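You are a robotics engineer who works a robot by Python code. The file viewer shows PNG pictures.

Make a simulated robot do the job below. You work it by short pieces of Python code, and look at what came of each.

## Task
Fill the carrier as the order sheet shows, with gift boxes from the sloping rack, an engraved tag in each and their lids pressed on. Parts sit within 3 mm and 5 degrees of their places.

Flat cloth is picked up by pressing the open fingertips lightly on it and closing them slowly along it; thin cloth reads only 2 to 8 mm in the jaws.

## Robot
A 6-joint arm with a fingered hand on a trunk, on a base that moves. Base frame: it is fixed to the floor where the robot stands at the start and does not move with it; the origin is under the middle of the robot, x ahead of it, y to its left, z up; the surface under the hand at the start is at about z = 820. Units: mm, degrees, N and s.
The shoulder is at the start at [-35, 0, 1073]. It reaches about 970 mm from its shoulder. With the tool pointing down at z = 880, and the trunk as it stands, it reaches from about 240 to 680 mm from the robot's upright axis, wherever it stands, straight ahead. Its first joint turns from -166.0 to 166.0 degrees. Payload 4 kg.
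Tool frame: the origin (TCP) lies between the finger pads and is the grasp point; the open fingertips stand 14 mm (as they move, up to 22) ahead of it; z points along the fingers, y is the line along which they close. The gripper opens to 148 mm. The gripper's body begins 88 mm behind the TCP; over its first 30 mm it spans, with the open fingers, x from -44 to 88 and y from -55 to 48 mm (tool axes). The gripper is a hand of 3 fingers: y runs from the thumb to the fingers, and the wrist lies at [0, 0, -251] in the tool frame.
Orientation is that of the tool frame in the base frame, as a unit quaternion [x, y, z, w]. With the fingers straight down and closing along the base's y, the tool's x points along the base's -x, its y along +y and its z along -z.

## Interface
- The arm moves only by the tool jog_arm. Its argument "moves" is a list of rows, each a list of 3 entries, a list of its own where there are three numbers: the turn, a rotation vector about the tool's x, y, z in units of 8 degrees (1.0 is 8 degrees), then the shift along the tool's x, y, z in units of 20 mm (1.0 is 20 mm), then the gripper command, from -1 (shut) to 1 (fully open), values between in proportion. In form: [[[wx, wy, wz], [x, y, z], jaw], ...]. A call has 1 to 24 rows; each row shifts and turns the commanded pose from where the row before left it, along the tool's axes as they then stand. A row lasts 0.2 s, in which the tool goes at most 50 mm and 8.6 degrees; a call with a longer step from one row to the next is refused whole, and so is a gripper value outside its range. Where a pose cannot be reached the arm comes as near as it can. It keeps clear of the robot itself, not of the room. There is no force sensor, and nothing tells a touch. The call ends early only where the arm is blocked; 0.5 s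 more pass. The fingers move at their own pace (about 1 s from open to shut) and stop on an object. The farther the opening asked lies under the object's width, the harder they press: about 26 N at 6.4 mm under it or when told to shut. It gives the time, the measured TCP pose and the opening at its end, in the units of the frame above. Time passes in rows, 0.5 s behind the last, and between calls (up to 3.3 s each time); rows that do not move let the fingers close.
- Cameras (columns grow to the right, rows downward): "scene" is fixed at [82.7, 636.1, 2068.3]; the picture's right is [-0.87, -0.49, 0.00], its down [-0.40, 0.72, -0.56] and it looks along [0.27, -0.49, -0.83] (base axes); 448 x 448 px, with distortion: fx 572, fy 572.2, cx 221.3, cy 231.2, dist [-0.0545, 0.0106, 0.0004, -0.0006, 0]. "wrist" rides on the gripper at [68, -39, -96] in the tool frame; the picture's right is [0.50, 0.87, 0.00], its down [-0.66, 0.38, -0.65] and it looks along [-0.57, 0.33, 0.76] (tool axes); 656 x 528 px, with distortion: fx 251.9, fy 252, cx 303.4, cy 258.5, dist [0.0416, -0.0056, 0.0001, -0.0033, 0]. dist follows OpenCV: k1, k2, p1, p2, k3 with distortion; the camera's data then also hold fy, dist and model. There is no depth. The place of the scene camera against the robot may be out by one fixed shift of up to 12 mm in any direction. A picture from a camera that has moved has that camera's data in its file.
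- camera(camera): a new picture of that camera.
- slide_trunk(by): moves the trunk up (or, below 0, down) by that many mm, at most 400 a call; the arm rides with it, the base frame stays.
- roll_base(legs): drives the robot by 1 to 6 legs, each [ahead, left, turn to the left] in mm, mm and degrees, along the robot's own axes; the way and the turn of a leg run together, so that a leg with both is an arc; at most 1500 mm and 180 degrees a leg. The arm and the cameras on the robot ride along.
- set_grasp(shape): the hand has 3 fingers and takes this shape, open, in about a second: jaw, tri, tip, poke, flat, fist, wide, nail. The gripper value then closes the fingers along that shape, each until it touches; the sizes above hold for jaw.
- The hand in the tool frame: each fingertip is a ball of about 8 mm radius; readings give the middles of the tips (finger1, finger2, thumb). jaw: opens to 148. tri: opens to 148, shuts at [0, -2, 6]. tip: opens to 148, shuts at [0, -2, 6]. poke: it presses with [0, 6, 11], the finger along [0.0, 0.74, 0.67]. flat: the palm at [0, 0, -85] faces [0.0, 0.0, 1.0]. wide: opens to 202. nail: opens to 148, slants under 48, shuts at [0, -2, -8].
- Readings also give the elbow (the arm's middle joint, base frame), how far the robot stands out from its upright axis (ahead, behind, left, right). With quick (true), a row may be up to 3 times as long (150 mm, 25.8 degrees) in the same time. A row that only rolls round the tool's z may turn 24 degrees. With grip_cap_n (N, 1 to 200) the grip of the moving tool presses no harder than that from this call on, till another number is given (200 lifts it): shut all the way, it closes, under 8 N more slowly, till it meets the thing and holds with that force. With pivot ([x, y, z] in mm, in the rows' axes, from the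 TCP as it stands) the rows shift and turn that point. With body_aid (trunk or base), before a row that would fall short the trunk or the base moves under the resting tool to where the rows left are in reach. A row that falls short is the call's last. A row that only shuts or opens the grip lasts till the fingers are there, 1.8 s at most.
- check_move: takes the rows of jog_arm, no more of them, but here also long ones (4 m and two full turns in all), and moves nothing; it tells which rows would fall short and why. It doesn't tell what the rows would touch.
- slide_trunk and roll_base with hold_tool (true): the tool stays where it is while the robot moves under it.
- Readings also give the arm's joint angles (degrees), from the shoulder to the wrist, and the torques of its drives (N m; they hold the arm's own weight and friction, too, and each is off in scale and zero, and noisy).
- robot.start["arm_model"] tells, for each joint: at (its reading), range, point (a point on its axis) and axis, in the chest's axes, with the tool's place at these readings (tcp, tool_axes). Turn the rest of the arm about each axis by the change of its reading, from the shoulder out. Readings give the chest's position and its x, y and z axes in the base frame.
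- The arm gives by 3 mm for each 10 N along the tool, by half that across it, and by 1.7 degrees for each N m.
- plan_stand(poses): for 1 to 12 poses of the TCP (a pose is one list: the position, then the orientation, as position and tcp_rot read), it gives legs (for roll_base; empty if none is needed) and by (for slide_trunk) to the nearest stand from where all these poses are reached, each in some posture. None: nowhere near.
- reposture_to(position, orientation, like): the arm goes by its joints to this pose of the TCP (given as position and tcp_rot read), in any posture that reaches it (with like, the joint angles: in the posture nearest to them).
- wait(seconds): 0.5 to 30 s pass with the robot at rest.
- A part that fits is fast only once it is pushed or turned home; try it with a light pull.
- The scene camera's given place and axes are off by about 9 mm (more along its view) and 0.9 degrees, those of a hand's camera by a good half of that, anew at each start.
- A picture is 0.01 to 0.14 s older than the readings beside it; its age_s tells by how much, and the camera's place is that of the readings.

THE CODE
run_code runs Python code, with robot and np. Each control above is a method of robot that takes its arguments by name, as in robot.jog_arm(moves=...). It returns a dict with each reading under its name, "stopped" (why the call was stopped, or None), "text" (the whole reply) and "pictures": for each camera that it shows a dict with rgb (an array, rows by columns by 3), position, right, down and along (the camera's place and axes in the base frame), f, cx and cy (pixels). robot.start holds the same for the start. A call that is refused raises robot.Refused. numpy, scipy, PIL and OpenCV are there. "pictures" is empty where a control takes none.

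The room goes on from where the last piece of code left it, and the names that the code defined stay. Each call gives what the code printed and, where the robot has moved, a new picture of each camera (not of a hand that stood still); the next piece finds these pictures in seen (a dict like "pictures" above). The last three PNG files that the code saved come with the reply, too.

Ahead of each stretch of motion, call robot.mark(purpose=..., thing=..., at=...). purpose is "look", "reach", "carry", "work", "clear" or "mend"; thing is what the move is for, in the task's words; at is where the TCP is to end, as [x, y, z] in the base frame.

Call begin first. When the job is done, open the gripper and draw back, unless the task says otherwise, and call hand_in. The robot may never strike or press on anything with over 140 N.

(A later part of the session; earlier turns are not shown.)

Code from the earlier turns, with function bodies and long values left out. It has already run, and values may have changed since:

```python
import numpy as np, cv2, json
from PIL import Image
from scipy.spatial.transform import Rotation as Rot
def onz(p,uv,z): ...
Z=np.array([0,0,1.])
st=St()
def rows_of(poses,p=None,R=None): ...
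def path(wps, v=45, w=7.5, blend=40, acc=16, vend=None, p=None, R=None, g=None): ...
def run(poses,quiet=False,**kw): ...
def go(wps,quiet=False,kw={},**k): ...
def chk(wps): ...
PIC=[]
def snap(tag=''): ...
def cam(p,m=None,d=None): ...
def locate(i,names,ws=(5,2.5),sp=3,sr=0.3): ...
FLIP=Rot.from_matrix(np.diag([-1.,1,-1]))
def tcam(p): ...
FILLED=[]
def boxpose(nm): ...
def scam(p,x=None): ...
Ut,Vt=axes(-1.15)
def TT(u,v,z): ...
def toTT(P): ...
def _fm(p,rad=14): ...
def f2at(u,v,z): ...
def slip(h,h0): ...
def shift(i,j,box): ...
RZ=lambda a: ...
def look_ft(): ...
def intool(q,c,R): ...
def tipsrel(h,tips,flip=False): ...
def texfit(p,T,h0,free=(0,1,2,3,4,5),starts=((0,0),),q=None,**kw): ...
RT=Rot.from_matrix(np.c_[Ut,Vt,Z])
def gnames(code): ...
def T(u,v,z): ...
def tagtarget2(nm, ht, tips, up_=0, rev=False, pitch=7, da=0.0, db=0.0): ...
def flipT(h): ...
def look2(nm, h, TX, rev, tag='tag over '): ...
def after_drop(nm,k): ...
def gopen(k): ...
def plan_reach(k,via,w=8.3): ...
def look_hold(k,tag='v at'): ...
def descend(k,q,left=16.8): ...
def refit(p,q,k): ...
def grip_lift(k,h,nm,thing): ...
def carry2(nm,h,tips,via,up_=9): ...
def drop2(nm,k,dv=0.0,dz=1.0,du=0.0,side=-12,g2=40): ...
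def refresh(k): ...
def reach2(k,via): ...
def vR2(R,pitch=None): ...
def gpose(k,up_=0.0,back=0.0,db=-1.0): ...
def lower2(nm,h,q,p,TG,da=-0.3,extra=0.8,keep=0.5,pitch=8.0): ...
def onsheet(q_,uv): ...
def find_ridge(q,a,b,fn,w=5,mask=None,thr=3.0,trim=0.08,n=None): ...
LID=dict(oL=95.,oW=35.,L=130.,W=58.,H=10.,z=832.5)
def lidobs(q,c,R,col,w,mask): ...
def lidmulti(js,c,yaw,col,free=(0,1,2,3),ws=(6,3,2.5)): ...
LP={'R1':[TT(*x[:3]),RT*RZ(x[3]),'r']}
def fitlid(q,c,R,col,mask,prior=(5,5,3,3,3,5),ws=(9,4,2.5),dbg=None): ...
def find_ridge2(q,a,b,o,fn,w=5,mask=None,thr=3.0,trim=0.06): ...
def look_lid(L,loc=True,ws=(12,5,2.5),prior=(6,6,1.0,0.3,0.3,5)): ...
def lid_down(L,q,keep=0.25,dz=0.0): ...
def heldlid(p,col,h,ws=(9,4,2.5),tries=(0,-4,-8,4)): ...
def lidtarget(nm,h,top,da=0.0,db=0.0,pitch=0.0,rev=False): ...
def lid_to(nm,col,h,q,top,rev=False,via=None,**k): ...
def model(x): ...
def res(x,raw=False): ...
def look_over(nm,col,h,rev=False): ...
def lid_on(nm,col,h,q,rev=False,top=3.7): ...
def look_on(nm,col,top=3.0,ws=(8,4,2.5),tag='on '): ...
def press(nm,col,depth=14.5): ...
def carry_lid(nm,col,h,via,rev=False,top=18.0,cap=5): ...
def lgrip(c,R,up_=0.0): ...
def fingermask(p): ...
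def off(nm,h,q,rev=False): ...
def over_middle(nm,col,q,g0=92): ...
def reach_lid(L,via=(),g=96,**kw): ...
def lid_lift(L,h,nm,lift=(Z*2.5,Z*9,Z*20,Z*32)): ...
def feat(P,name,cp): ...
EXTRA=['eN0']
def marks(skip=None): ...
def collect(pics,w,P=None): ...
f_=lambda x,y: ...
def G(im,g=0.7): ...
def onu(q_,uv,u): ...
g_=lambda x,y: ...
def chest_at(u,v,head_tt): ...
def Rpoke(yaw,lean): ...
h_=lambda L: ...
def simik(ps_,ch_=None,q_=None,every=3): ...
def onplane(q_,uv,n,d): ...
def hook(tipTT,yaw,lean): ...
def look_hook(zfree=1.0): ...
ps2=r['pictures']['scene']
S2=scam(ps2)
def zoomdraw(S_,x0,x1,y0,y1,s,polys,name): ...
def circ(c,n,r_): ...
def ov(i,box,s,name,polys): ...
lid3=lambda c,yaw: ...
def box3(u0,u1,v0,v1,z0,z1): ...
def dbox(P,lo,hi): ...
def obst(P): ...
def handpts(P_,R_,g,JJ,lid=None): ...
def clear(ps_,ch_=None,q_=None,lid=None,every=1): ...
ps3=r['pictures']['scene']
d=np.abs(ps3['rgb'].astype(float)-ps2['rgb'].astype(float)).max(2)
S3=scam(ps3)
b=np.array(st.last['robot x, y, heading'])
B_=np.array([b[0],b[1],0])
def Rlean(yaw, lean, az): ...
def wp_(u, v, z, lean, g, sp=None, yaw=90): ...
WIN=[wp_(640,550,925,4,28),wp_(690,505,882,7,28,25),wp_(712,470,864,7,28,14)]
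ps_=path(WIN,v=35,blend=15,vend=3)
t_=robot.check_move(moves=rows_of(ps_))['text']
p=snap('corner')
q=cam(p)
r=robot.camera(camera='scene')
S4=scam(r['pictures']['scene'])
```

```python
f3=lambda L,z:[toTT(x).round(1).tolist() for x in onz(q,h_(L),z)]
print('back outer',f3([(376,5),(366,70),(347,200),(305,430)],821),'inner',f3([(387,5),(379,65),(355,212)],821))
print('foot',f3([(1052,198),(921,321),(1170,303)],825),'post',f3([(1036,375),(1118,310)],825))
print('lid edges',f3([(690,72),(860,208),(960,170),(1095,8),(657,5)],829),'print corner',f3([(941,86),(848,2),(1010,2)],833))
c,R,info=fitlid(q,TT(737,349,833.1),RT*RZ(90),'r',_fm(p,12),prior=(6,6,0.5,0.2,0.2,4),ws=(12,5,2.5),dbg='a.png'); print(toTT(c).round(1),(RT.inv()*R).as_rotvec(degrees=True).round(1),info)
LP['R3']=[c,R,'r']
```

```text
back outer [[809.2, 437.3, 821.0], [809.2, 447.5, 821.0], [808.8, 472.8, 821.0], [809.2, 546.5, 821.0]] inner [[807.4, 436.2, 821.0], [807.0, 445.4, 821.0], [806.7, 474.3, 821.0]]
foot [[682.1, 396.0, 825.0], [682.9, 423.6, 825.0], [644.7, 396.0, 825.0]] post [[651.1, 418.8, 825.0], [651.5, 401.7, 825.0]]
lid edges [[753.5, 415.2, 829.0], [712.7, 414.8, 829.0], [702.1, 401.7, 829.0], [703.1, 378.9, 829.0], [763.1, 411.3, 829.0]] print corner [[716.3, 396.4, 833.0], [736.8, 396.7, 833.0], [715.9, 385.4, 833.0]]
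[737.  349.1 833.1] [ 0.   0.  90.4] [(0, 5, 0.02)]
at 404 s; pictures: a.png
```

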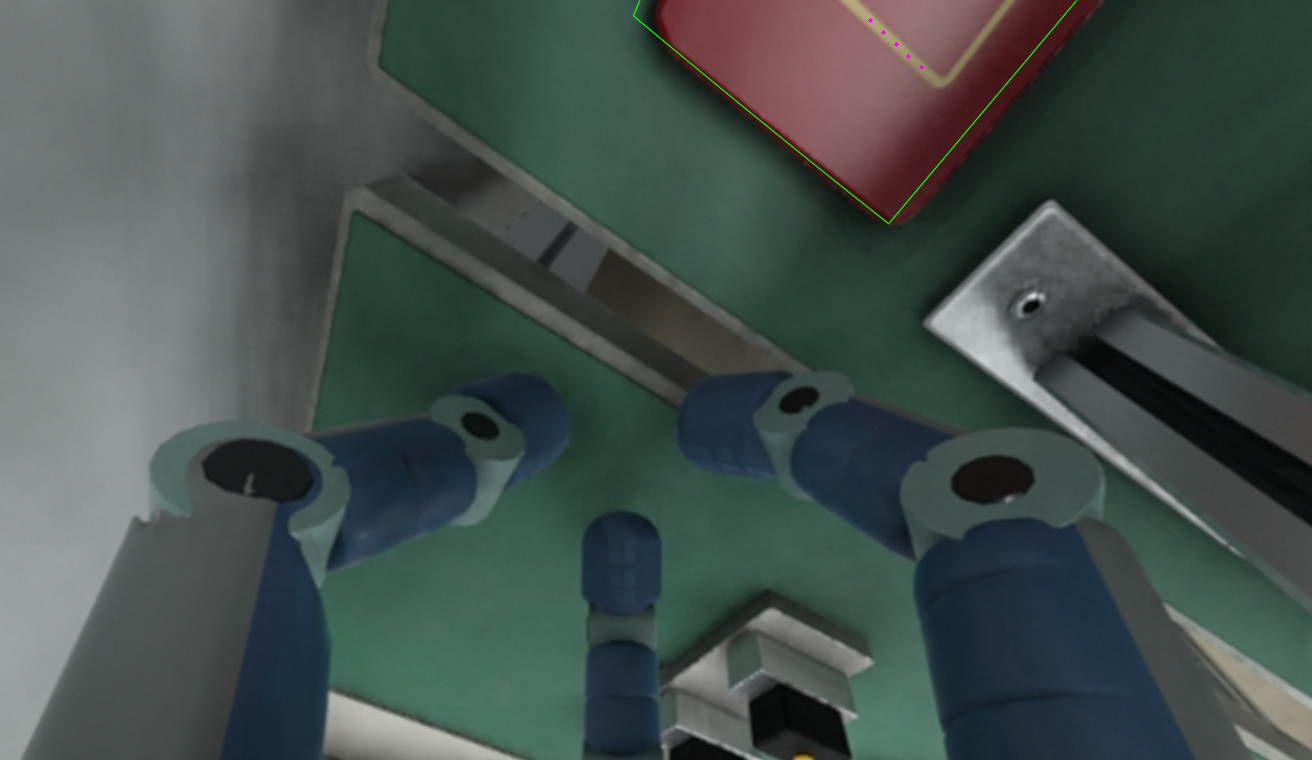

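```python
LP['R3']=[TT(734,349,833.1),RT*RZ(89.5),'r']
WIN=[wp_(720,450,859,5.5,28,12),wp_(723.5,425,857,3,45,13),wp_(723.5,392,856,0.3,82,14),wp_(723.5,346,855,0,94,14)]
ps_=path(WIN,v=14,blend=10,vend=3); clear(ps_); t_=robot.check_move(moves=rows_of(ps_))['text']; print(t_); assert t_.startswith('every row')
run(ps_); p,q,h=look_lid('R3',loc=False,ws=(9,4,2.5),prior=(5,5,3,0.5,0.5,4)); print(toTT(q['t']).round(1),(RT.inv()*q['R']*FLIP.inv()*RZ(-90)).as_rotvec(degrees=True).round(2))
```

```text
0 [732. 467. 862.] J4 30 J7 -155 0.0 [(14, 'rack', 'ring'), (21, 'wall', 'finger'), (22, 'sill', 'wrist')]
1 [734. 456. 860.] J4 29 J7 -156 0.0 [(11, 'rack', 'ring'), (18, 'sill', 'wrist'), (18, 'wall', 'finger'), (25, 'post', 'palm')]
2 [733. 444. 858.] J4 30 J7 -157 0.0 [(10, 'rack', 'ring'), (14, 'sill', 'wrist'), (17, 'wall', 'finger'), (22, 'post', 'palm')]
3 [732. 432. 857.] J4 31 J7 -158 0.0 [(11, 'rack', 'ring'), (11, 'sill', 'wrist'), (16, 'wall', 'finger'), (21, 'post', 'palm')]
4 [730. 420. 857.] J4 33 J7 -159 0.0 [(9, 'sill', 'wrist'), (11, 'rack', 'ring'), (14, 'wall', 'finger'), (20, 'post', 'palm')]
5 [727. 407. 856.] J4 35 J7 -160 0.0 [(8, 'sill', 'wrist'), (11, 'rack', 'ring'), (13, 'wall', 'finger'), (19, 'post', 'palm')]
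6 [725. 394. 856.] J4 37 J7 -161 0.0 [(7, 'sill', 'wrist'), (11, 'rack', 'ring'), (11, 'wall', 'finger'), (20, 'post', 'palm'), (22, 'foot', 'finger')]
7 [724. 381. 856.] J4 39 J7 -162 0.0 [(7, 'sill', 'wrist'), (10, 'wall', 'finger'), (11, 'rack', 'ring'), (19, 'foot', 'finger'), (22, 'post', 'palm')]
8 [724. 367. 855.] J4 41 J7 -163 0.0 [(8, 'sill', 'wrist'), (10, 'wall', 'finger'), (11, 'rack', 'ring'), (19, 'foot', 'finger'), (24, 'post', 'finger')]
9 [724. 354. 855.] J4 43 J7 -164 0.0 [(8, 'sill', 'wrist'), (9, 'wall', 'finger'), (11, 'rack', 'ring'), (18, 'foot', 'finger'), (24, 'post', 'finger')]
10 [724. 346. 855.] J4 45 J7 -165 0.0 [(8, 'sill', 'wrist'), (9, 'wall', 'finger'), (11, 'rack', 'ring'), (18, 'foot', 'finger'), (24, 'post', 'finger')]
every row is in reach
fingertips at the last pose, as now bent (base frame): [[769.0, 150.0, 848.0], [777.0, 187.0, 848.0], [805.0, 161.0, 848.0]]
t 406.7 stop None uvz [729.1 332.6 854.4] err [-0.9  1.4 -0.6] [0.09 0.07 0.  ] w 93.7 tips [[48.2, 27.1, 6.4], [-47.3, 27.2, 5.8], [-0.2, -54.4, 6.5]] q [-14.4, 56.5, 0.0, 44.6, -2.4, 69.5, -164.8] tq [-1.45, -23.84, -0.06, -7.23, -0.06, 0.05, 0.06]
R3 [734.5 349.4 833.3] [ 0.02 -0.15 90.28] [(0, 12, 0.02), (1, 33, 0.02), (2, 12, 0.02), (3, 33, 0.01)]
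TCP in lid [-2.39 12.62 21.  ] tips [[-50.4, 40.0, 14.7], [45.1, 39.6, 15.3], [-2.5, -41.8, 14.3]] true-cmd [-1.59  0.86 -0.7 ]
[721.9 346.9 854.3] [ 0.08  0.11 -0.03]
at 407 s; pictures: scene, wrist, a.png
```

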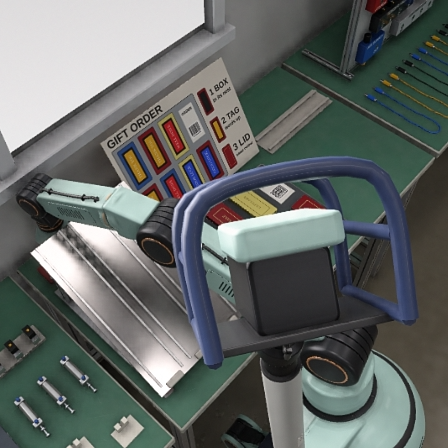

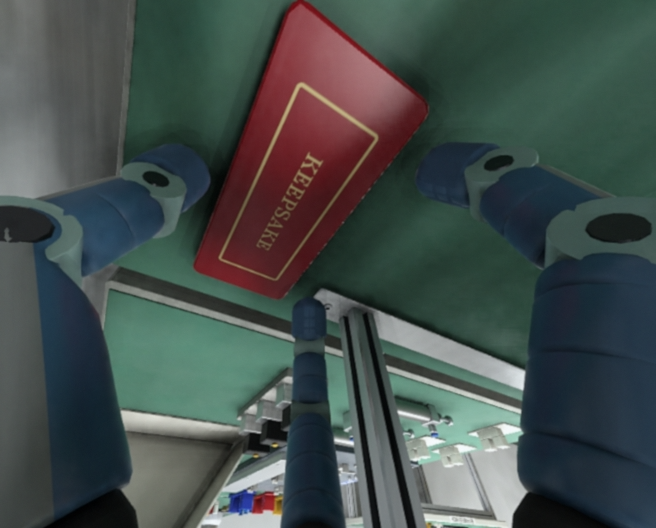

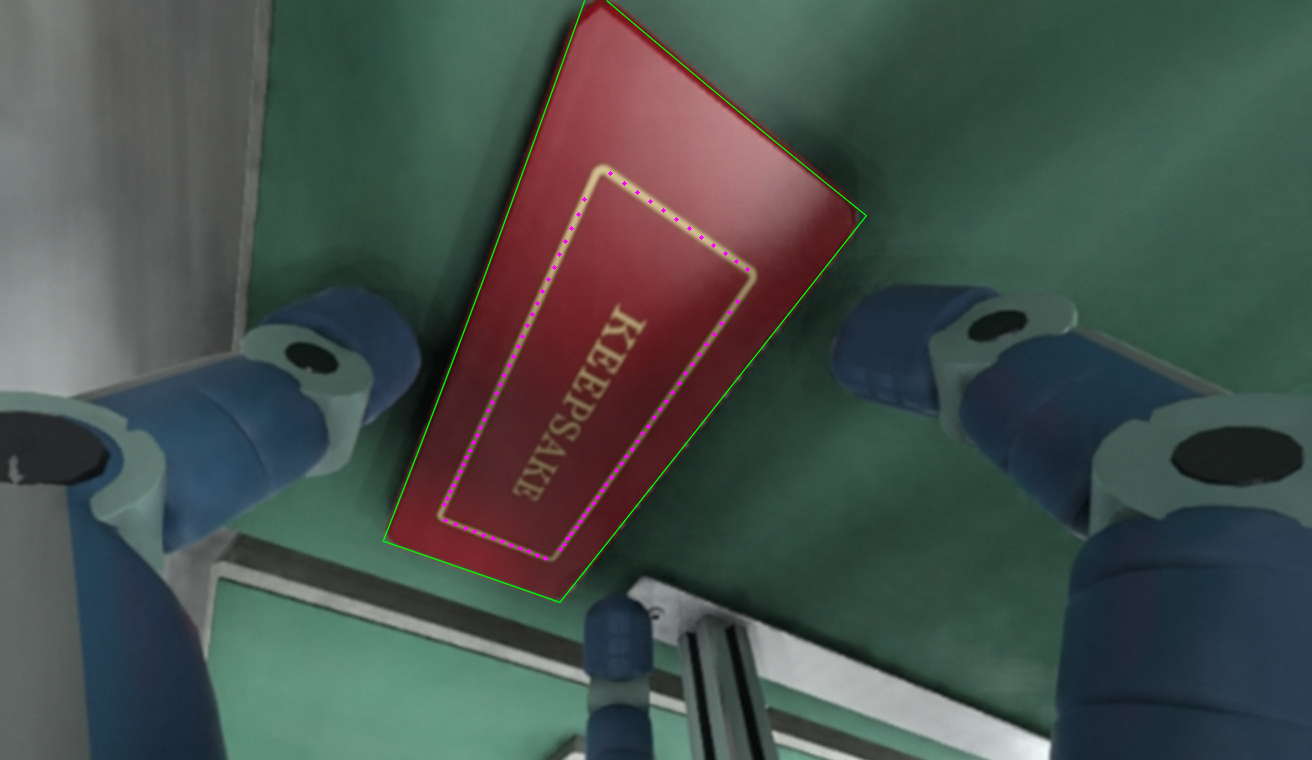

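```python
c,R=LP['R3'][:2]; d=c+R.apply([-2.4,12.7,1.7])-q['t']; print(toTT(d).round(1)); p1=st.p+d
go([(p1+Z*10,st.R,st.g,7),(p1,st.R,st.g,4.5)],True,blend=3,vend=2); print(st.last['joint angles'],st.last['joint torques'],st.last['fingertips'])
p,q,h=look_lid('R3',loc=False,ws=(6,2.5),prior=(3,3,3,0.3,0.3,3)); print(toTT(q['t']).round(1))
```

```text
[ -0.1   0.  -19.3]
[-14.4, 58.0, 0.0, 44.9, -2.5, 67.9, -164.8] [-0.97, -24.41, -0.02, -6.86, 0.05, 0.0, 0.01] [[48.2, 27.1, 6.4], [-47.3, 27.2, 5.8], [-0.2, -54.4, 6.5]]
R3 [734.3 348.7 833.6] [ 0.01 -0.15 90.32] [(0, 12, 0.01), (1, 33, 0.02), (2, 12, 0.03), (3, 33, 0.02)]
TCP in lid [-2.26 12.69  2.29] tips [[-50.3, 40.1, -3.9], [45.2, 39.7, -3.5], [-2.4, -41.7, -4.4]] true-cmd [-1.79  0.29  0.17]
[721.7 346.3 835.9]
at 408 s; pictures: scene, wrist, a.png
```

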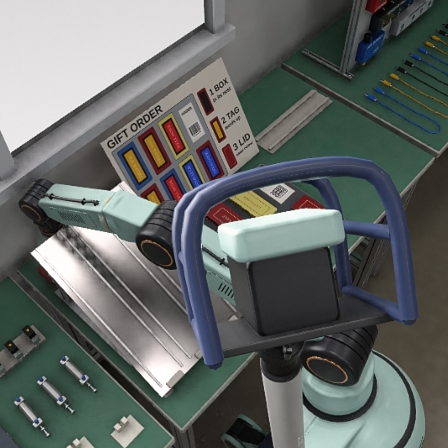

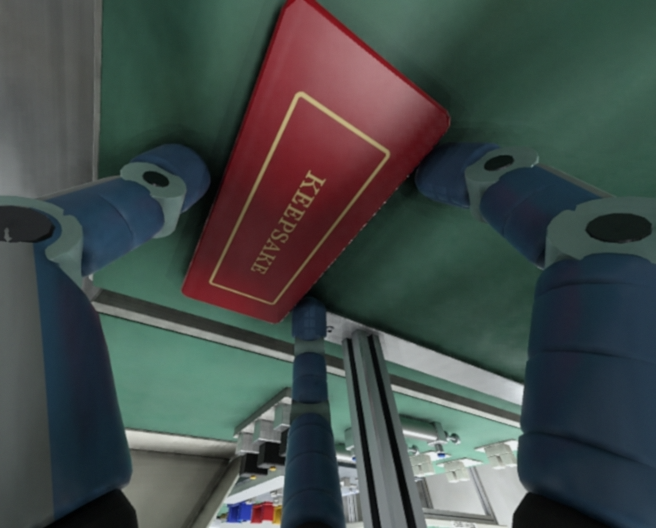

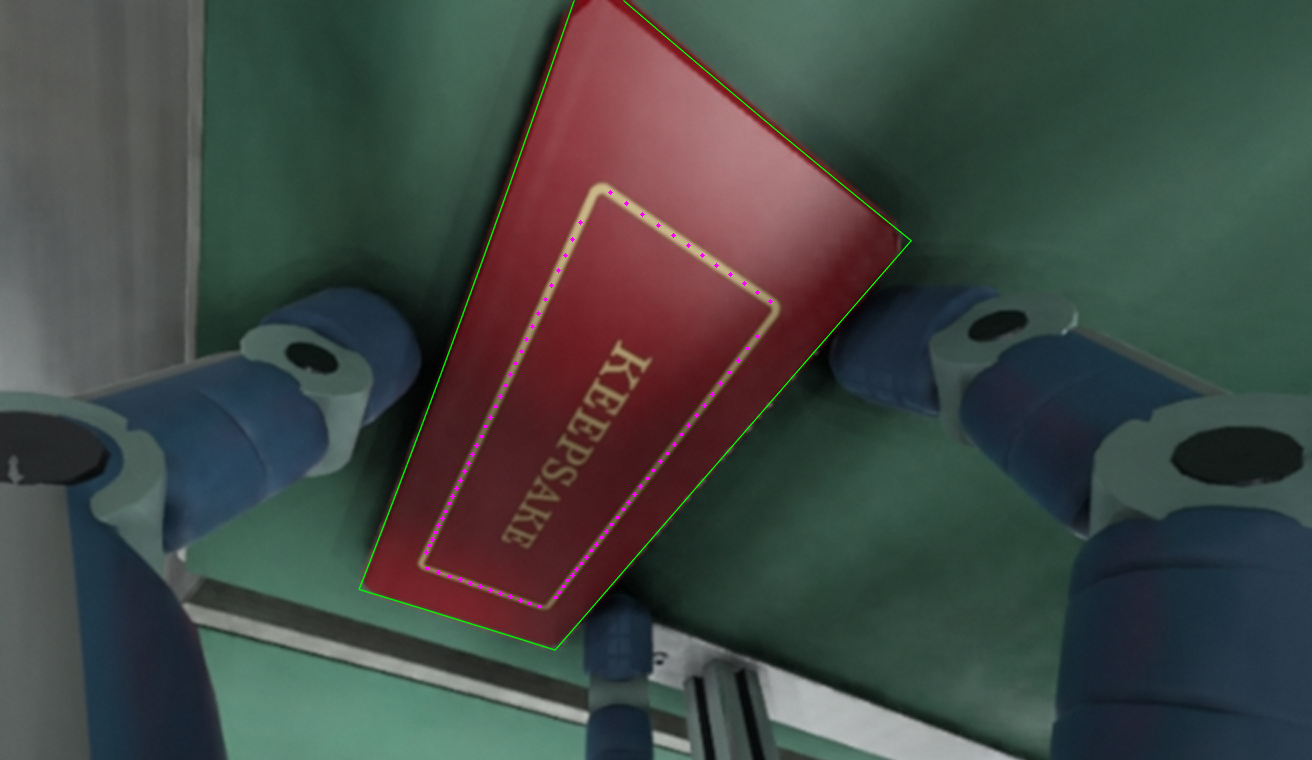

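```python
r=run([(st.p,st.R,0),(st.p,st.R,0)],True,grip_cap_n=12); print(r['grip_width'],r['fingertips'])
p=snap('lid grip'); h=heldlid(p,'r',h); assert max(t[2] for t in tipsrel(h,p['tips']))<-1.5
robot.mark(purpose='carry',thing='red lid',at=(boxpose('N0')[0]+Vt*16+Z*5).round().tolist())
r=run([(st.p+Z*z_+Vt*v_,st.R,0) for z_,v_ in ((2.5,0),(8,0.5),(15,3),(20,8))],True); print(r['fingertips'],r['joint angles'])
p=snap('lid lift'); h=heldlid(p,'r',h,ws=(6,2.5)); print(h[0].round(2),(h[1]*FLIP.inv()).as_rotvec(degrees=True).round(2),toTT(cam(p)['t']).round(1),toTT(st.p).round(1))
```

```text
75.8 [[37.2, 23.2, 5.1], [-35.4, 21.8, 5.6], [-0.3, -47.9, 5.8]]
in hand moved [-0.25  0.15  0.27] [-0.04 -0.14 -0.86] [(0, 12, 0.02), (1, 33, 0.02), (2, 12, 0.03), (3, 33, 0.01)] tips [[-39.6, 35.4, -2.8], [33.0, 34.7, -3.6], [-1.4, -35.4, -4.0]]
[[28.8, 20.2, 4.0], [-27.5, 19.6, 4.6], [0.1, -49.3, 6.3]] [-15.1, 56.9, 0.0, 43.8, -2.6, 70.0, -164.2]
in hand moved [-0.11 -1.46  0.04] [ 0.06 -0.06  0.26] [(0, 12, 0.02), (1, 33, 0.02), (2, 12, 0.02), (3, 33, 0.01)] tips [[-30.9, 34.0, -1.8], [25.4, 33.7, -2.7], [-1.9, -35.3, -4.5]]
[ -1.95 -13.99   1.92] [ 0.22 -0.27  0.3 ] [722.4 354.5 855. ] [723.4 354.  855.7]
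at 410 s; pictures: scene, wrist, a.png
```

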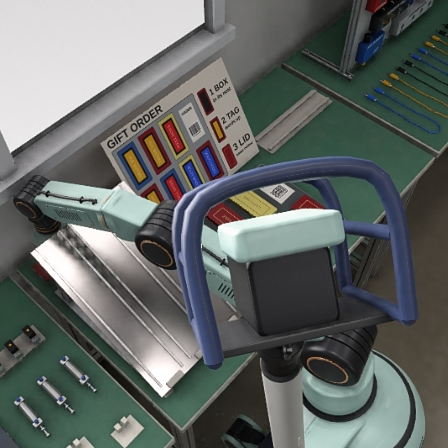

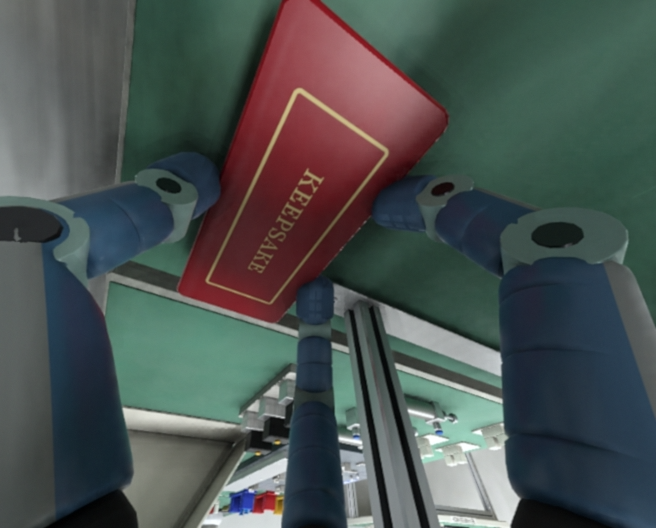

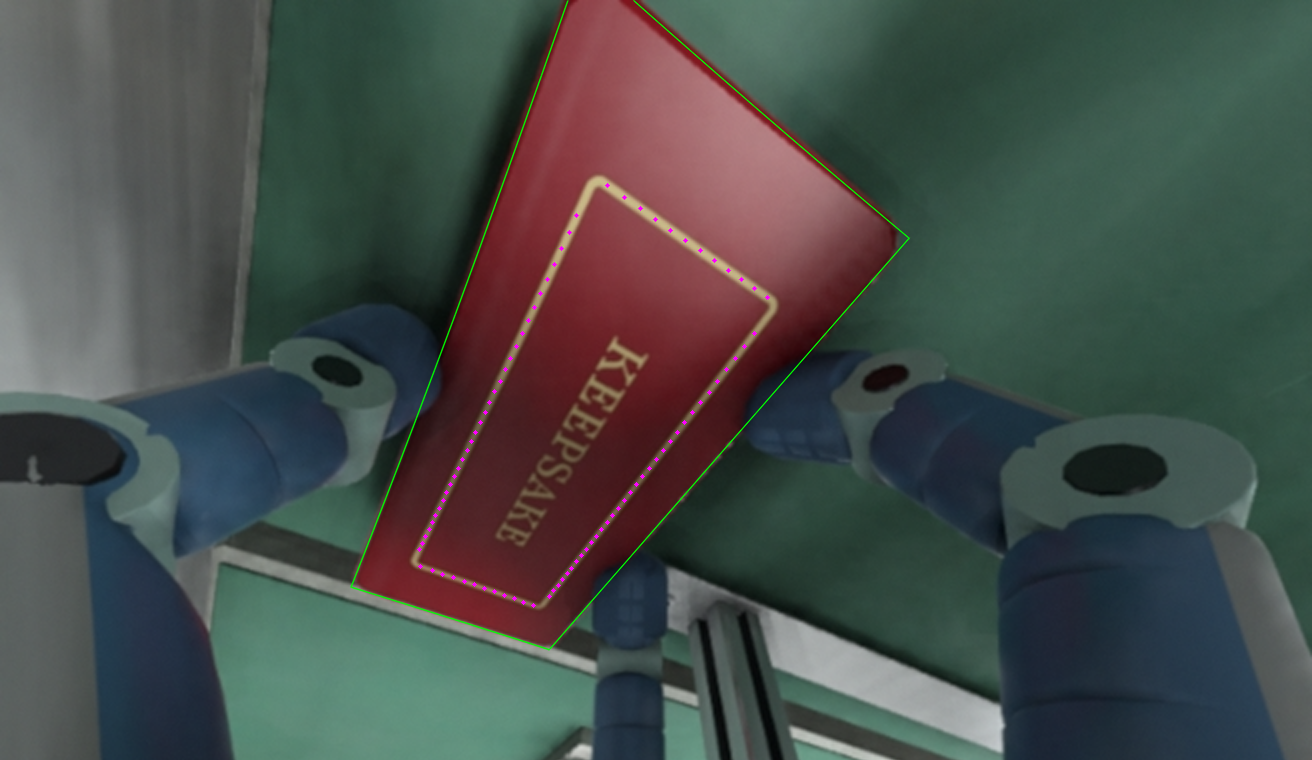

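```python
p=snap('creep'); h2=heldlid(p,'r',h,ws=(6,2.5)); print(st.last['t'],h2[0].round(2),st.last['fingertips']); h=h2
EXTRA.clear()
pp,RR=lidtarget('N0',h,18.0); print(toTT(pp).round(1))
WOUT=[wp_(723.5,395,857,0.8,0,12),wp_(723,425,858,2.8,0,12),wp_(720,450,860,4,0,12),wp_(712,472,866,5,0,14),wp_(692,505,886,5,0,22),wp_(640,552,930,3,0,30),
      (TT(520,530,1010),Rpoke(80,0),0,36),(TT(420,330,1010),Rpoke(42,0),0),(TT(345,120,960),Rpoke(5,0),0),(pp+Z*15,RR,0),(pp,RR,0,8)]
ps_=path(WOUT,v=40,w=7.5,blend=30,acc=11,vend=2.5); print(len(ps_)); qe=clear(ps_,lid=h); print(qe.round(1))
print(chk([(x[0],x[1],0) for x in WOUT]))
```

```text
in hand moved [-0.  0. -0.] [-0.01 -0.01  0.  ] [(0, 12, 0.01), (1, 33, 0.02), (2, 12, 0.02), (3, 33, 0.01)] tips [[-30.9, 34.0, -1.8], [25.4, 33.7, -2.7], [-1.9, -35.3, -4.5]]
410.3 [ -1.95 -13.99   1.92] [[28.8, 20.2, 4.0], [-27.5, 19.6, 4.6], [0.1, -49.3, 6.3]]
[334.7  81.9 866.5]
36
0 [724. 364. 856.] J4 42 J7 -163 0.0 [(8, 'sill', 'wrist'), (10, 'wall', 'finger'), (11, 'rack', 'ring'), (19, 'foot', 'finger'), (25, 'post', 'finger')]
1 [725. 376. 856.] J4 40 J7 -162 0.0 [(8, 'sill', 'wrist'), (10, 'wall', 'finger'), (11, 'rack', 'ring'), (20, 'foot', 'finger'), (24, 'post', 'palm')]
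2 [725. 388. 857.] J4 38 J7 -161 0.0 [(8, 'sill', 'wrist'), (9, 'wall', 'finger'), (12, 'rack', 'ring'), (21, 'post', 'palm'), (22, 'foot', 'finger')]
3 [726. 400. 857.] J4 36 J7 -161 0.0 [(8, 'sill', 'wrist'), (9, 'wall', 'finger'), (12, 'rack', 'ring'), (19, 'post', 'palm')]
4 [728. 412. 857.] J4 34 J7 -160 0.0 [(7, 'wall', 'finger'), (9, 'sill', 'wrist'), (11, 'rack', 'ring'), (20, 'post', 'palm')]
5 [730. 424. 858.] J4 32 J7 -159 0.0 [(6, 'wall', 'finger'), (10, 'sill', 'wrist'), (11, 'rack', 'ring'), (20, 'post', 'palm')]
6 [731. 436. 859.] J4 30 J7 -158 0.0 [(6, 'wall', 'finger'), (10, 'rack', 'ring'), (12, 'sill', 'wrist'), (21, 'post', 'palm'), (24, 'foot', 'finger')]
7 [730. 447. 860.] J4 28 J7 -157 0.0 [(7, 'wall', 'finger'), (11, 'rack', 'ring'), (14, 'sill', 'wrist'), (22, 'post', 'palm'), (24, 'foot', 'finger')]
8 [729. 460. 862.] J4 27 J7 -156 0.0 [(9, 'wall', 'finger'), (13, 'rack', 'ring'), (17, 'sill', 'wrist'), (24, 'post', 'palm'), (25, 'foot', 'finger')]
9 [725. 473. 865.] J4 27 J7 -155 0.0 [(13, 'wall', 'finger'), (18, 'rack', 'ring'), (23, 'post', 'finger'), (23, 'sill', 'wrist')]
10 [718. 487. 872.] J4 28 J7 -154 0.0 [(16, 'post', 'finger'), (17, 'rack', 'palm'), (20, 'wall', 'finger')]
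11 [707. 502. 882.] J4 31 J7 -152 0.0 [(15, 'post', 'finger'), (20, 'sens', 'finger'), (23, 'rack', 'palm')]
12 [692. 517. 894.] J4 34 J7 -150 0.0 [(17, 'sens', 'finger'), (20, 'rack', 'cam')]
13 [672. 533. 909.] J4 38 J7 -148 0.0 [(10, 'rack', 'cam')]
14 [650. 546. 925.] J4 42 J7 -146 0.0 [(24, 'rack', 'cam')]
15 [624. 550. 943.] J4 50 J7 -142 0.0 []
16 [594. 544. 963.] J4 59 J7 -138 0.0 []
17 [564. 538. 982.] J4 66 J7 -134 0.0 []
18 [ 534.  531. 1000.] J4 73 J7 -130 0.0 []
19 [ 509.  507. 1010.] J4 81 J7 -125 0.0 [(23, 'rack', 'lid')]
20 [ 491.  471. 1010.] J4 90 J7 -120 0.0 []
21 [ 473.  436. 1010.] J4 98 J7 -115 0.0 []
22 [ 455.  400. 1010.] J4 105 J7 -111 0.0 []
23 [ 437.  364. 1010.] J4 111 J7 -107 0.0 []
24 [ 420.  328. 1008.] J4 117 J7 -104 0.0 []
25 [ 406.  292. 1001.] J4 122 J7 -103 0.0 []
26 [393. 255. 992.] J4 127 J7 -102 0.0 []
27 [380. 218. 983.] J4 131 J7 -103 0.0 []
28 [367. 182. 975.] J4 134 J7 -104 0.0 []
29 [354. 145. 966.] J4 137 J7 -107 0.0 []
30 [344. 114. 945.] J4 139 J7 -110 0.0 [(22, 'rack', 'finger')]
31 [339.  98. 914.] J4 141 J7 -113 0.0 [(21, 'rack', 'finger')]
32 [336.  87. 893.] J4 142 J7 -115 0.0 []
33 [335.  82. 880.] J4 142 J7 -116 0.0 []
34 [335.  82. 872.] J4 142 J7 -117 0.0 []
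35 [335.  82. 867.] J4 143 J7 -117 0.0 []
[  19.2    6.1    0.   142.6    8.6   22.7 -117. ]
every row is in reach
fingertips at the last pose, as now bent (base frame): [[320.0, 27.0, 862.0], [375.0, 13.0, 862.0], [332.0, -47.0, 861.0]]
at 410 s; pictures: scene, wrist, a.png
```

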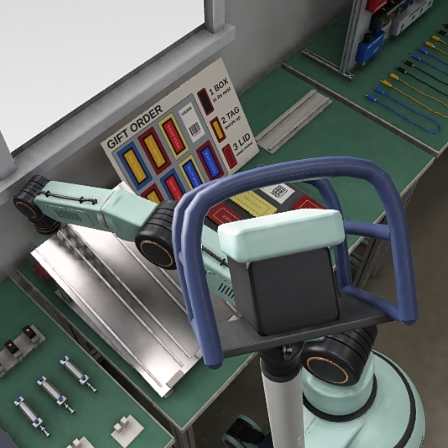

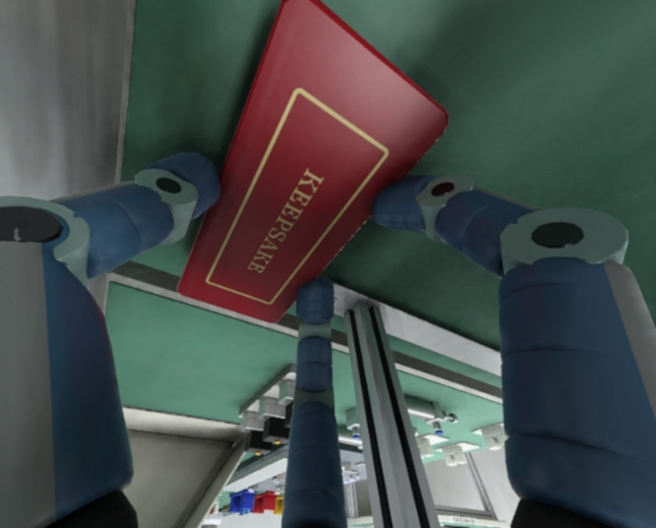

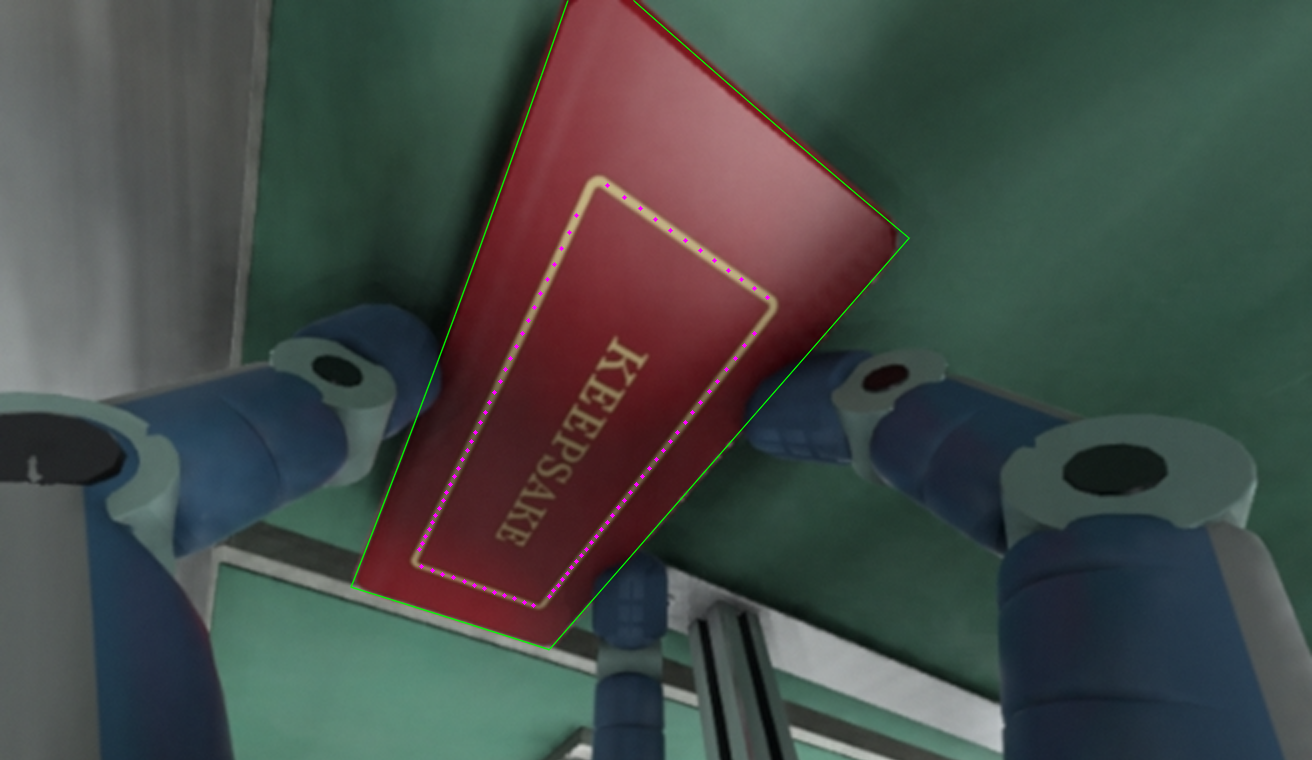

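```python
ps_=path(WOUT[:5],v=20,w=7.5,blend=12,acc=11,vend=4); clear(ps_,lid=h,every=2)
run(ps_,grip_cap_n=12); p=snap('lid out'); h=heldlid(p,'r',h,ws=(6,2.5)); print(h[0].round(2))
```

```text
0 [724. 363. 856.] J4 42 J7 -163 0.0 [(8, 'sill', 'wrist'), (10, 'wall', 'finger'), (11, 'rack', 'ring'), (19, 'foot', 'finger'), (25, 'post', 'finger')]
2 [725. 386. 857.] J4 39 J7 -162 0.0 [(8, 'sill', 'wrist'), (9, 'wall', 'finger'), (12, 'rack', 'ring'), (21, 'foot', 'finger'), (21, 'post', 'palm')]
4 [728. 408. 857.] J4 35 J7 -160 0.0 [(8, 'wall', 'finger'), (9, 'sill', 'wrist'), (11, 'rack', 'ring'), (19, 'post', 'palm')]
6 [730. 430. 858.] J4 31 J7 -158 0.0 [(6, 'wall', 'finger'), (11, 'rack', 'ring'), (11, 'sill', 'wrist'), (20, 'post', 'palm')]
8 [730. 452. 860.] J4 27 J7 -157 0.0 [(7, 'wall', 'finger'), (12, 'rack', 'ring'), (15, 'sill', 'wrist'), (23, 'post', 'palm'), (24, 'foot', 'finger')]
10 [724. 477. 867.] J4 27 J7 -155 0.0 [(14, 'wall', 'finger'), (18, 'rack', 'palm'), (21, 'post', 'finger'), (24, 'sill', 'wrist')]
12 [707. 503. 882.] J4 31 J7 -152 0.0 [(15, 'post', 'finger'), (20, 'sens', 'finger'), (24, 'rack', 'palm')]
13 [703. 509. 886.] J4 31 J7 -151 0.0 [(18, 'sens', 'finger'), (19, 'post', 'finger')]
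t 413.5 stop None uvz [711.6 494.6 883.9] err [-1.7  0.2 -2.1] [-0.09 -0.06 -0.09] w 69.3 tips [[30.4, 19.3, 5.0], [-27.5, 19.6, 4.6], [0.1, -49.3, 6.3]] q [-28.0, 61.3, 0.0, 31.5, -5.4, 73.7, -151.1] tq [-1.73, -24.53, 0.13, -7.52, 0.08, -0.11, -0.03]
in hand moved [-0.01 -0.18 -0.34] [-0.11  0.14  0.16] [(0, 12, 0.02), (1, 33, 0.02), (2, 12, 0.03), (3, 33, 0.01)] tips [[-32.4, 33.4, -2.5], [25.5, 33.8, -2.2], [-2.0, -35.1, -4.3]]
[ -1.94 -14.17   2.25]
at 414 s; pictures: scene, wrist, a.png
```

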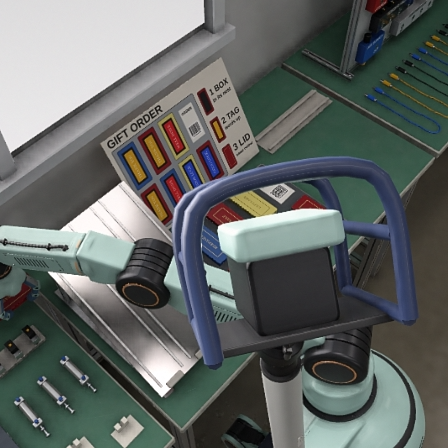

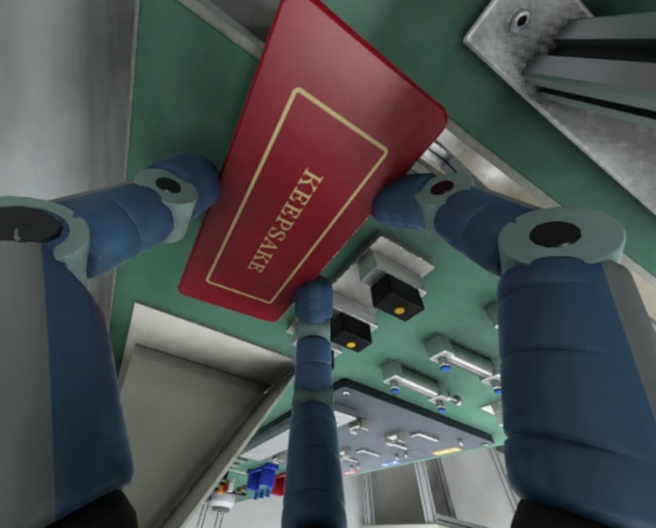

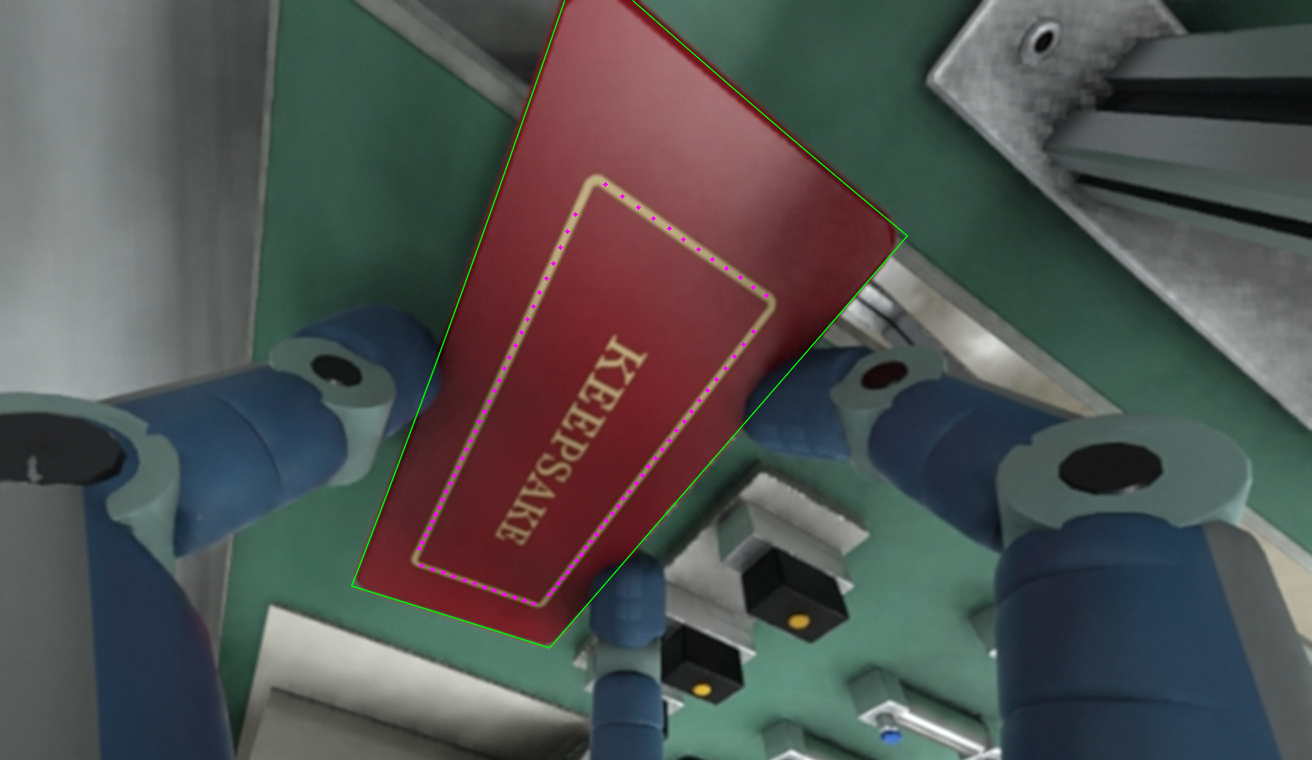

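```python
import io,contextlib
for col,js in (('r',range(140,146)),('y',range(153,159)),('y',range(171,176)),('b',range(181,186)),('b',range(191,197)),('r',range(209,214))):
    o=[]
    for j in js:
        pj=PIC[j]
        try:
            c_,R_,info=fitlid(tcam(pj),np.array([0,-15,1.5]),FLIP if col!='x' else None,col,_fm(pj,12),prior=(5,5,5,4,4,5),ws=(12,6,2.5))
            if len(info)>=3 and max(e for _,_,e in info)<0.2: o.append((pj['tag'][4:8],round(c_[2],2),[t[2] for t in tipsrel((c_,R_),pj['tips'])]))
        except Exception as e: pass
    print(col,o)
```

```text
r []
y []
y [('grip', np.float64(1.4), [-2.8, -3.5, -4.8]), ('lift', np.float64(1.66), [-3.6, -3.7, -3.8]), ('over', np.float64(1.69), [-2.6, -3.6, -3.8]), ('over', np.float64(1.69), [-2.6, -3.6, -3.8]), ('over', np.float64(1.65), [-2.6, -3.6, -3.9])]
b [('grip', np.float64(1.85), [-3.1, -3.6, -4.6]), ('lift', np.float64(1.52), [-3.9, -2.8, -5.0]), ('over', np.float64(1.58), [-3.9, -3.5, -4.9]), ('over', np.float64(1.58), [-3.9, -3.5, -4.9]), ('over', np.float64(1.57), [-3.9, -3.5, -5.0])]
b [('grip', np.float64(2.51), [-3.6, -3.2, -3.1]), ('lift', np.float64(1.78), [-3.1, -1.2, -4.5]), ('over', np.float64(1.95), [-2.4, -1.9, -4.2]), ('over', np.float64(1.95), [-2.4, -1.9, -4.2]), ('over', np.float64(1.95), [-2.4, -1.9, -4.2]), ('over', np.float64(1.96), [-2.5, -1.8, -4.2])]
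r [('grip', np.float64(1.22), [-2.9, -3.8, -4.8]), ('lift', np.float64(1.37), [-3.1, -3.4, -3.9]), ('over', np.float64(1.21), [-2.6, -3.4, -4.0]), ('over', np.float64(1.21), [-2.6, -3.4, -4.0]), ('over', np.float64(1.02), [-3.1, -3.4, -4.1])]
at 414 s; pictures: none, as the robot has not moved
```

```python
pp,RR=lidtarget('N0',h,18.0)
W2=[wp_(640,556,930,3,0,28),(TT(515,535,1005),Rpoke(80,0),0,38),(TT(415,330,1000),Rpoke(42,0),0),(TT(345,112,960),Rpoke(5,0),0),(pp+Z*15,RR,0),(pp,RR,0,8)]
ps_=path(W2,v=41,w=7.5,blend=35,acc=11,vend=2.5); print(len(ps_)); qe=clear(ps_,lid=h)
t_=robot.check_move(moves=rows_of(ps_[:24]))['text']; assert t_.startswith('every row'),t_; assert len(ps_)<=26
```

```text
25
0 [696. 515. 891.] J4 33 J7 -150 0.0 [(16, 'sens', 'finger'), (23, 'post', 'finger'), (23, 'rack', 'cam')]
1 [682. 526. 902.] J4 36 J7 -149 0.0 [(15, 'rack', 'cam'), (21, 'sens', 'finger')]
2 [664. 541. 915.] J4 39 J7 -147 0.0 [(18, 'rack', 'cam')]
3 [643. 551. 930.] J4 43 J7 -144 0.0 []
4 [616. 553. 947.] J4 52 J7 -141 0.0 []
5 [584. 547. 965.] J4 61 J7 -137 0.0 []
6 [553. 542. 983.] J4 68 J7 -133 0.0 []
7 [522. 531. 999.] J4 76 J7 -128 0.0 []
8 [ 498.  501. 1004.] J4 85 J7 -123 0.0 [(22, 'rack', 'lid')]
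9 [ 481.  465. 1003.] J4 93 J7 -118 0.0 [(21, 'rack', 'finger')]
10 [ 464.  429. 1002.] J4 101 J7 -113 0.0 [(25, 'rack', 'finger')]
11 [ 446.  394. 1002.] J4 108 J7 -109 0.0 [(20, 'rack', 'lid')]
12 [ 429.  358. 1001.] J4 114 J7 -106 0.0 []
13 [413. 322. 998.] J4 120 J7 -104 0.0 []
14 [400. 284. 992.] J4 124 J7 -103 0.0 []
15 [388. 247. 985.] J4 129 J7 -103 0.0 [(25, 'rack', 'lid')]
16 [376. 210. 978.] J4 132 J7 -104 0.0 [(23, 'rack', 'lid')]
17 [364. 172. 971.] J4 135 J7 -106 0.0 []
18 [352. 135. 964.] J4 137 J7 -109 0.0 [(24, 'rack', 'lid')]
19 [343. 107. 942.] J4 139 J7 -112 0.0 [(24, 'rack', 'finger')]
20 [339.  94. 913.] J4 141 J7 -114 0.0 [(25, 'rack', 'finger')]
21 [336.  86. 892.] J4 142 J7 -115 0.0 []
22 [335.  82. 880.] J4 142 J7 -117 0.0 []
23 [335.  82. 873.] J4 143 J7 -117 0.0 []
24 [335.  82. 867.] J4 143 J7 -117 0.0 []
at 414 s; pictures: scene, wrist
```

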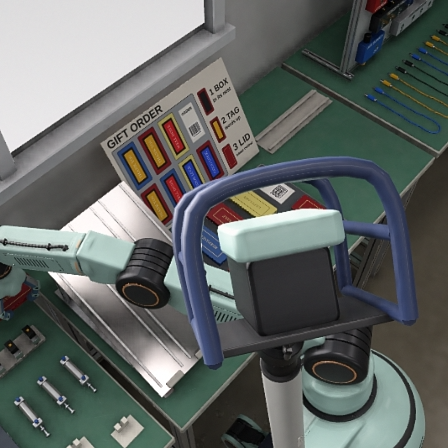

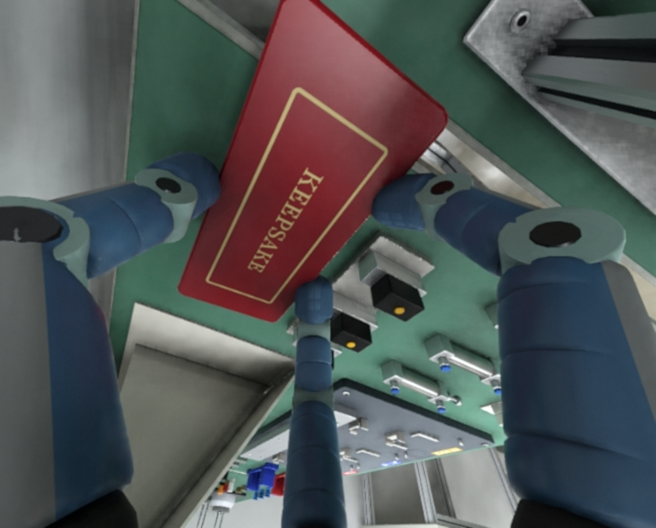

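```python
W2=[wp_(640,556,930,3,0,30),(TT(515,535,1010),Rpoke(80,0),0,42),(TT(415,330,1006),Rpoke(42,0),0),(TT(345,108,962),Rpoke(5,0),0),(pp+Z*15,RR,0),(pp,RR,0,8)]
ps_=path(W2,v=45,w=8,blend=35,acc=11,vend=2.5); print(len(ps_))
t_=robot.check_move(moves=rows_of(ps_[:24]))['text']; assert t_.startswith('every row'),t_
run(ps_,grip_cap_n=12)
p=snap('lid over N0'); h=heldlid(p,'r',h,ws=(6,2.5)); p['held']=h+(LID['L'],LID['W'],LID['H']); p['filled']=list(FILLED)
q=locate(len(PIC)-1,marks('N0'),ws=(12,6,2.5),sp=3,sr=0.3); print('seen',[(o[1],o[2],len(o[3])) for o in collect({len(PIC)-1:marks('N0')},2.5)],'d',p['d'].round(2)); print(off('N0',h,q),toTT(q['t']-st.p).round(2))
```

```text
24
t 418.8 stop None uvz [335.2  75.9 867.6] err [-1.   0.8  0.7] [-0.04 -0.21 -0.11] w 67.1 tips [[24.3, 20.7, 4.2], [-24.3, 20.9, 4.1], [-0.2, -48.3, 6.4]] q [19.1, 5.9, 0.0, 142.9, 9.1, 22.4, -117.1] tq [0.31, -9.36, -0.07, -3.31, 0.05, -0.09, 0.03]
in hand moved [0.22 0.94 0.73] [ 1.04 -0.01 -0.06] [(0, 12, 0.02), (1, 33, 0.02), (2, 12, 0.03), (3, 33, 0.01)] tips [[-26.6, 33.8, -3.0], [22.0, 34.2, -3.1], [-1.9, -35.1, -4.4]]
seen [('LN1', 0, 4), ('LN1', 1, 5), ('LN1', 3, 23), ('LF0', 0, 12), ('LF0', 1, 33), ('LF0', 2, 12), ('LF0', 3, 33), ('LF1', 3, 4)] d [-0.1  -0.6   0.01 -0.14  0.16  0.06]
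(array([-1.51,  1.  , 19.83]), array([ 0.98, -0.04, -0.1 ])) [-1.72  0.06  1.08]
at 419 s; pictures: scene, wrist, a.png
```

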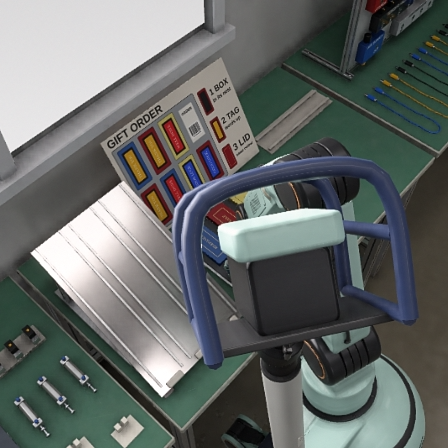

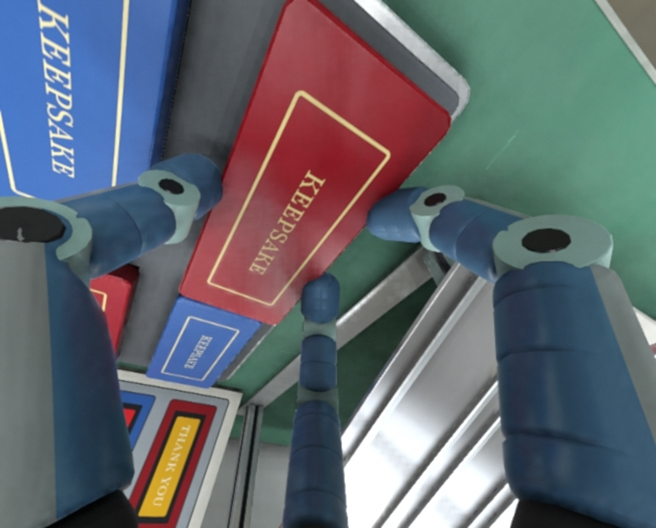

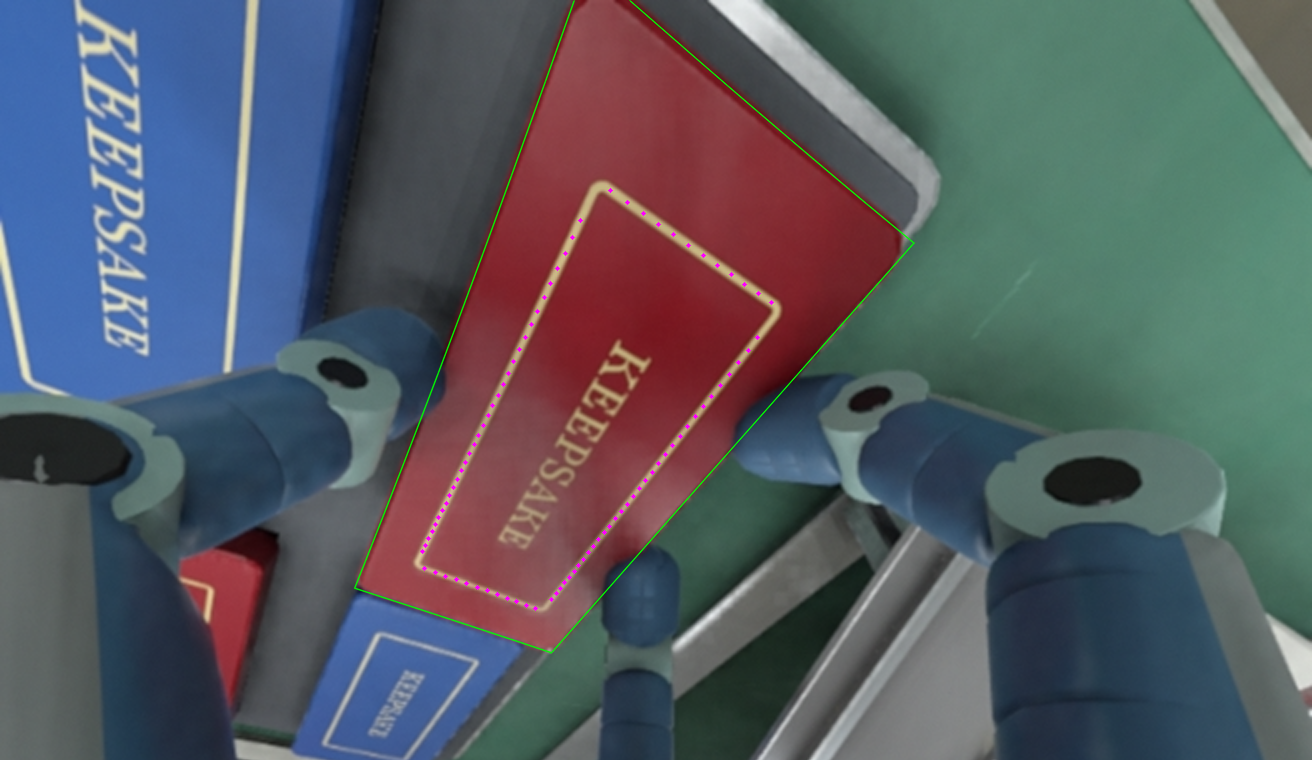

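```python
h,q,p=lid_to('N0','r',h,q,13.6); print(off('N0',h,q))
```

```text
move [ 1.5 -1.  -6.5]
in hand moved [-0.1  -0.15  0.01] [ 0.07 -0.11  0.28] [(0, 12, 0.02), (1, 33, 0.02), (2, 12, 0.03), (3, 33, 0.01)] tips [[-26.9, 33.4, -2.5], [22.3, 34.2, -3.2], [-1.9, -35.0, -4.4]]
seen [('LN1', 0, 3), ('LN1', 3, 21), ('LF0', 0, 12), ('LF0', 1, 33), ('LF0', 2, 12), ('LF0', 3, 33)] d [-0.44 -0.2   0.2  -0.02  0.01  0.09]
lid vs box (array([-0.01, -0.43, 13.44]), array([0.21, 0.14, 0.12])) ends [[65.0, -0.3, 13.3], [-65.0, -0.6, 13.6]] true-cmd [-1.59 -0.22  0.95] [ 0.12  0.2  -0.2 ] [0.65, -10.29, 0.08, -3.3, 0.08, -0.07, -0.04]
(array([-0.01, -0.43, 13.44]), array([0.21, 0.14, 0.12]))
at 420 s; pictures: scene, wrist, a.png
```

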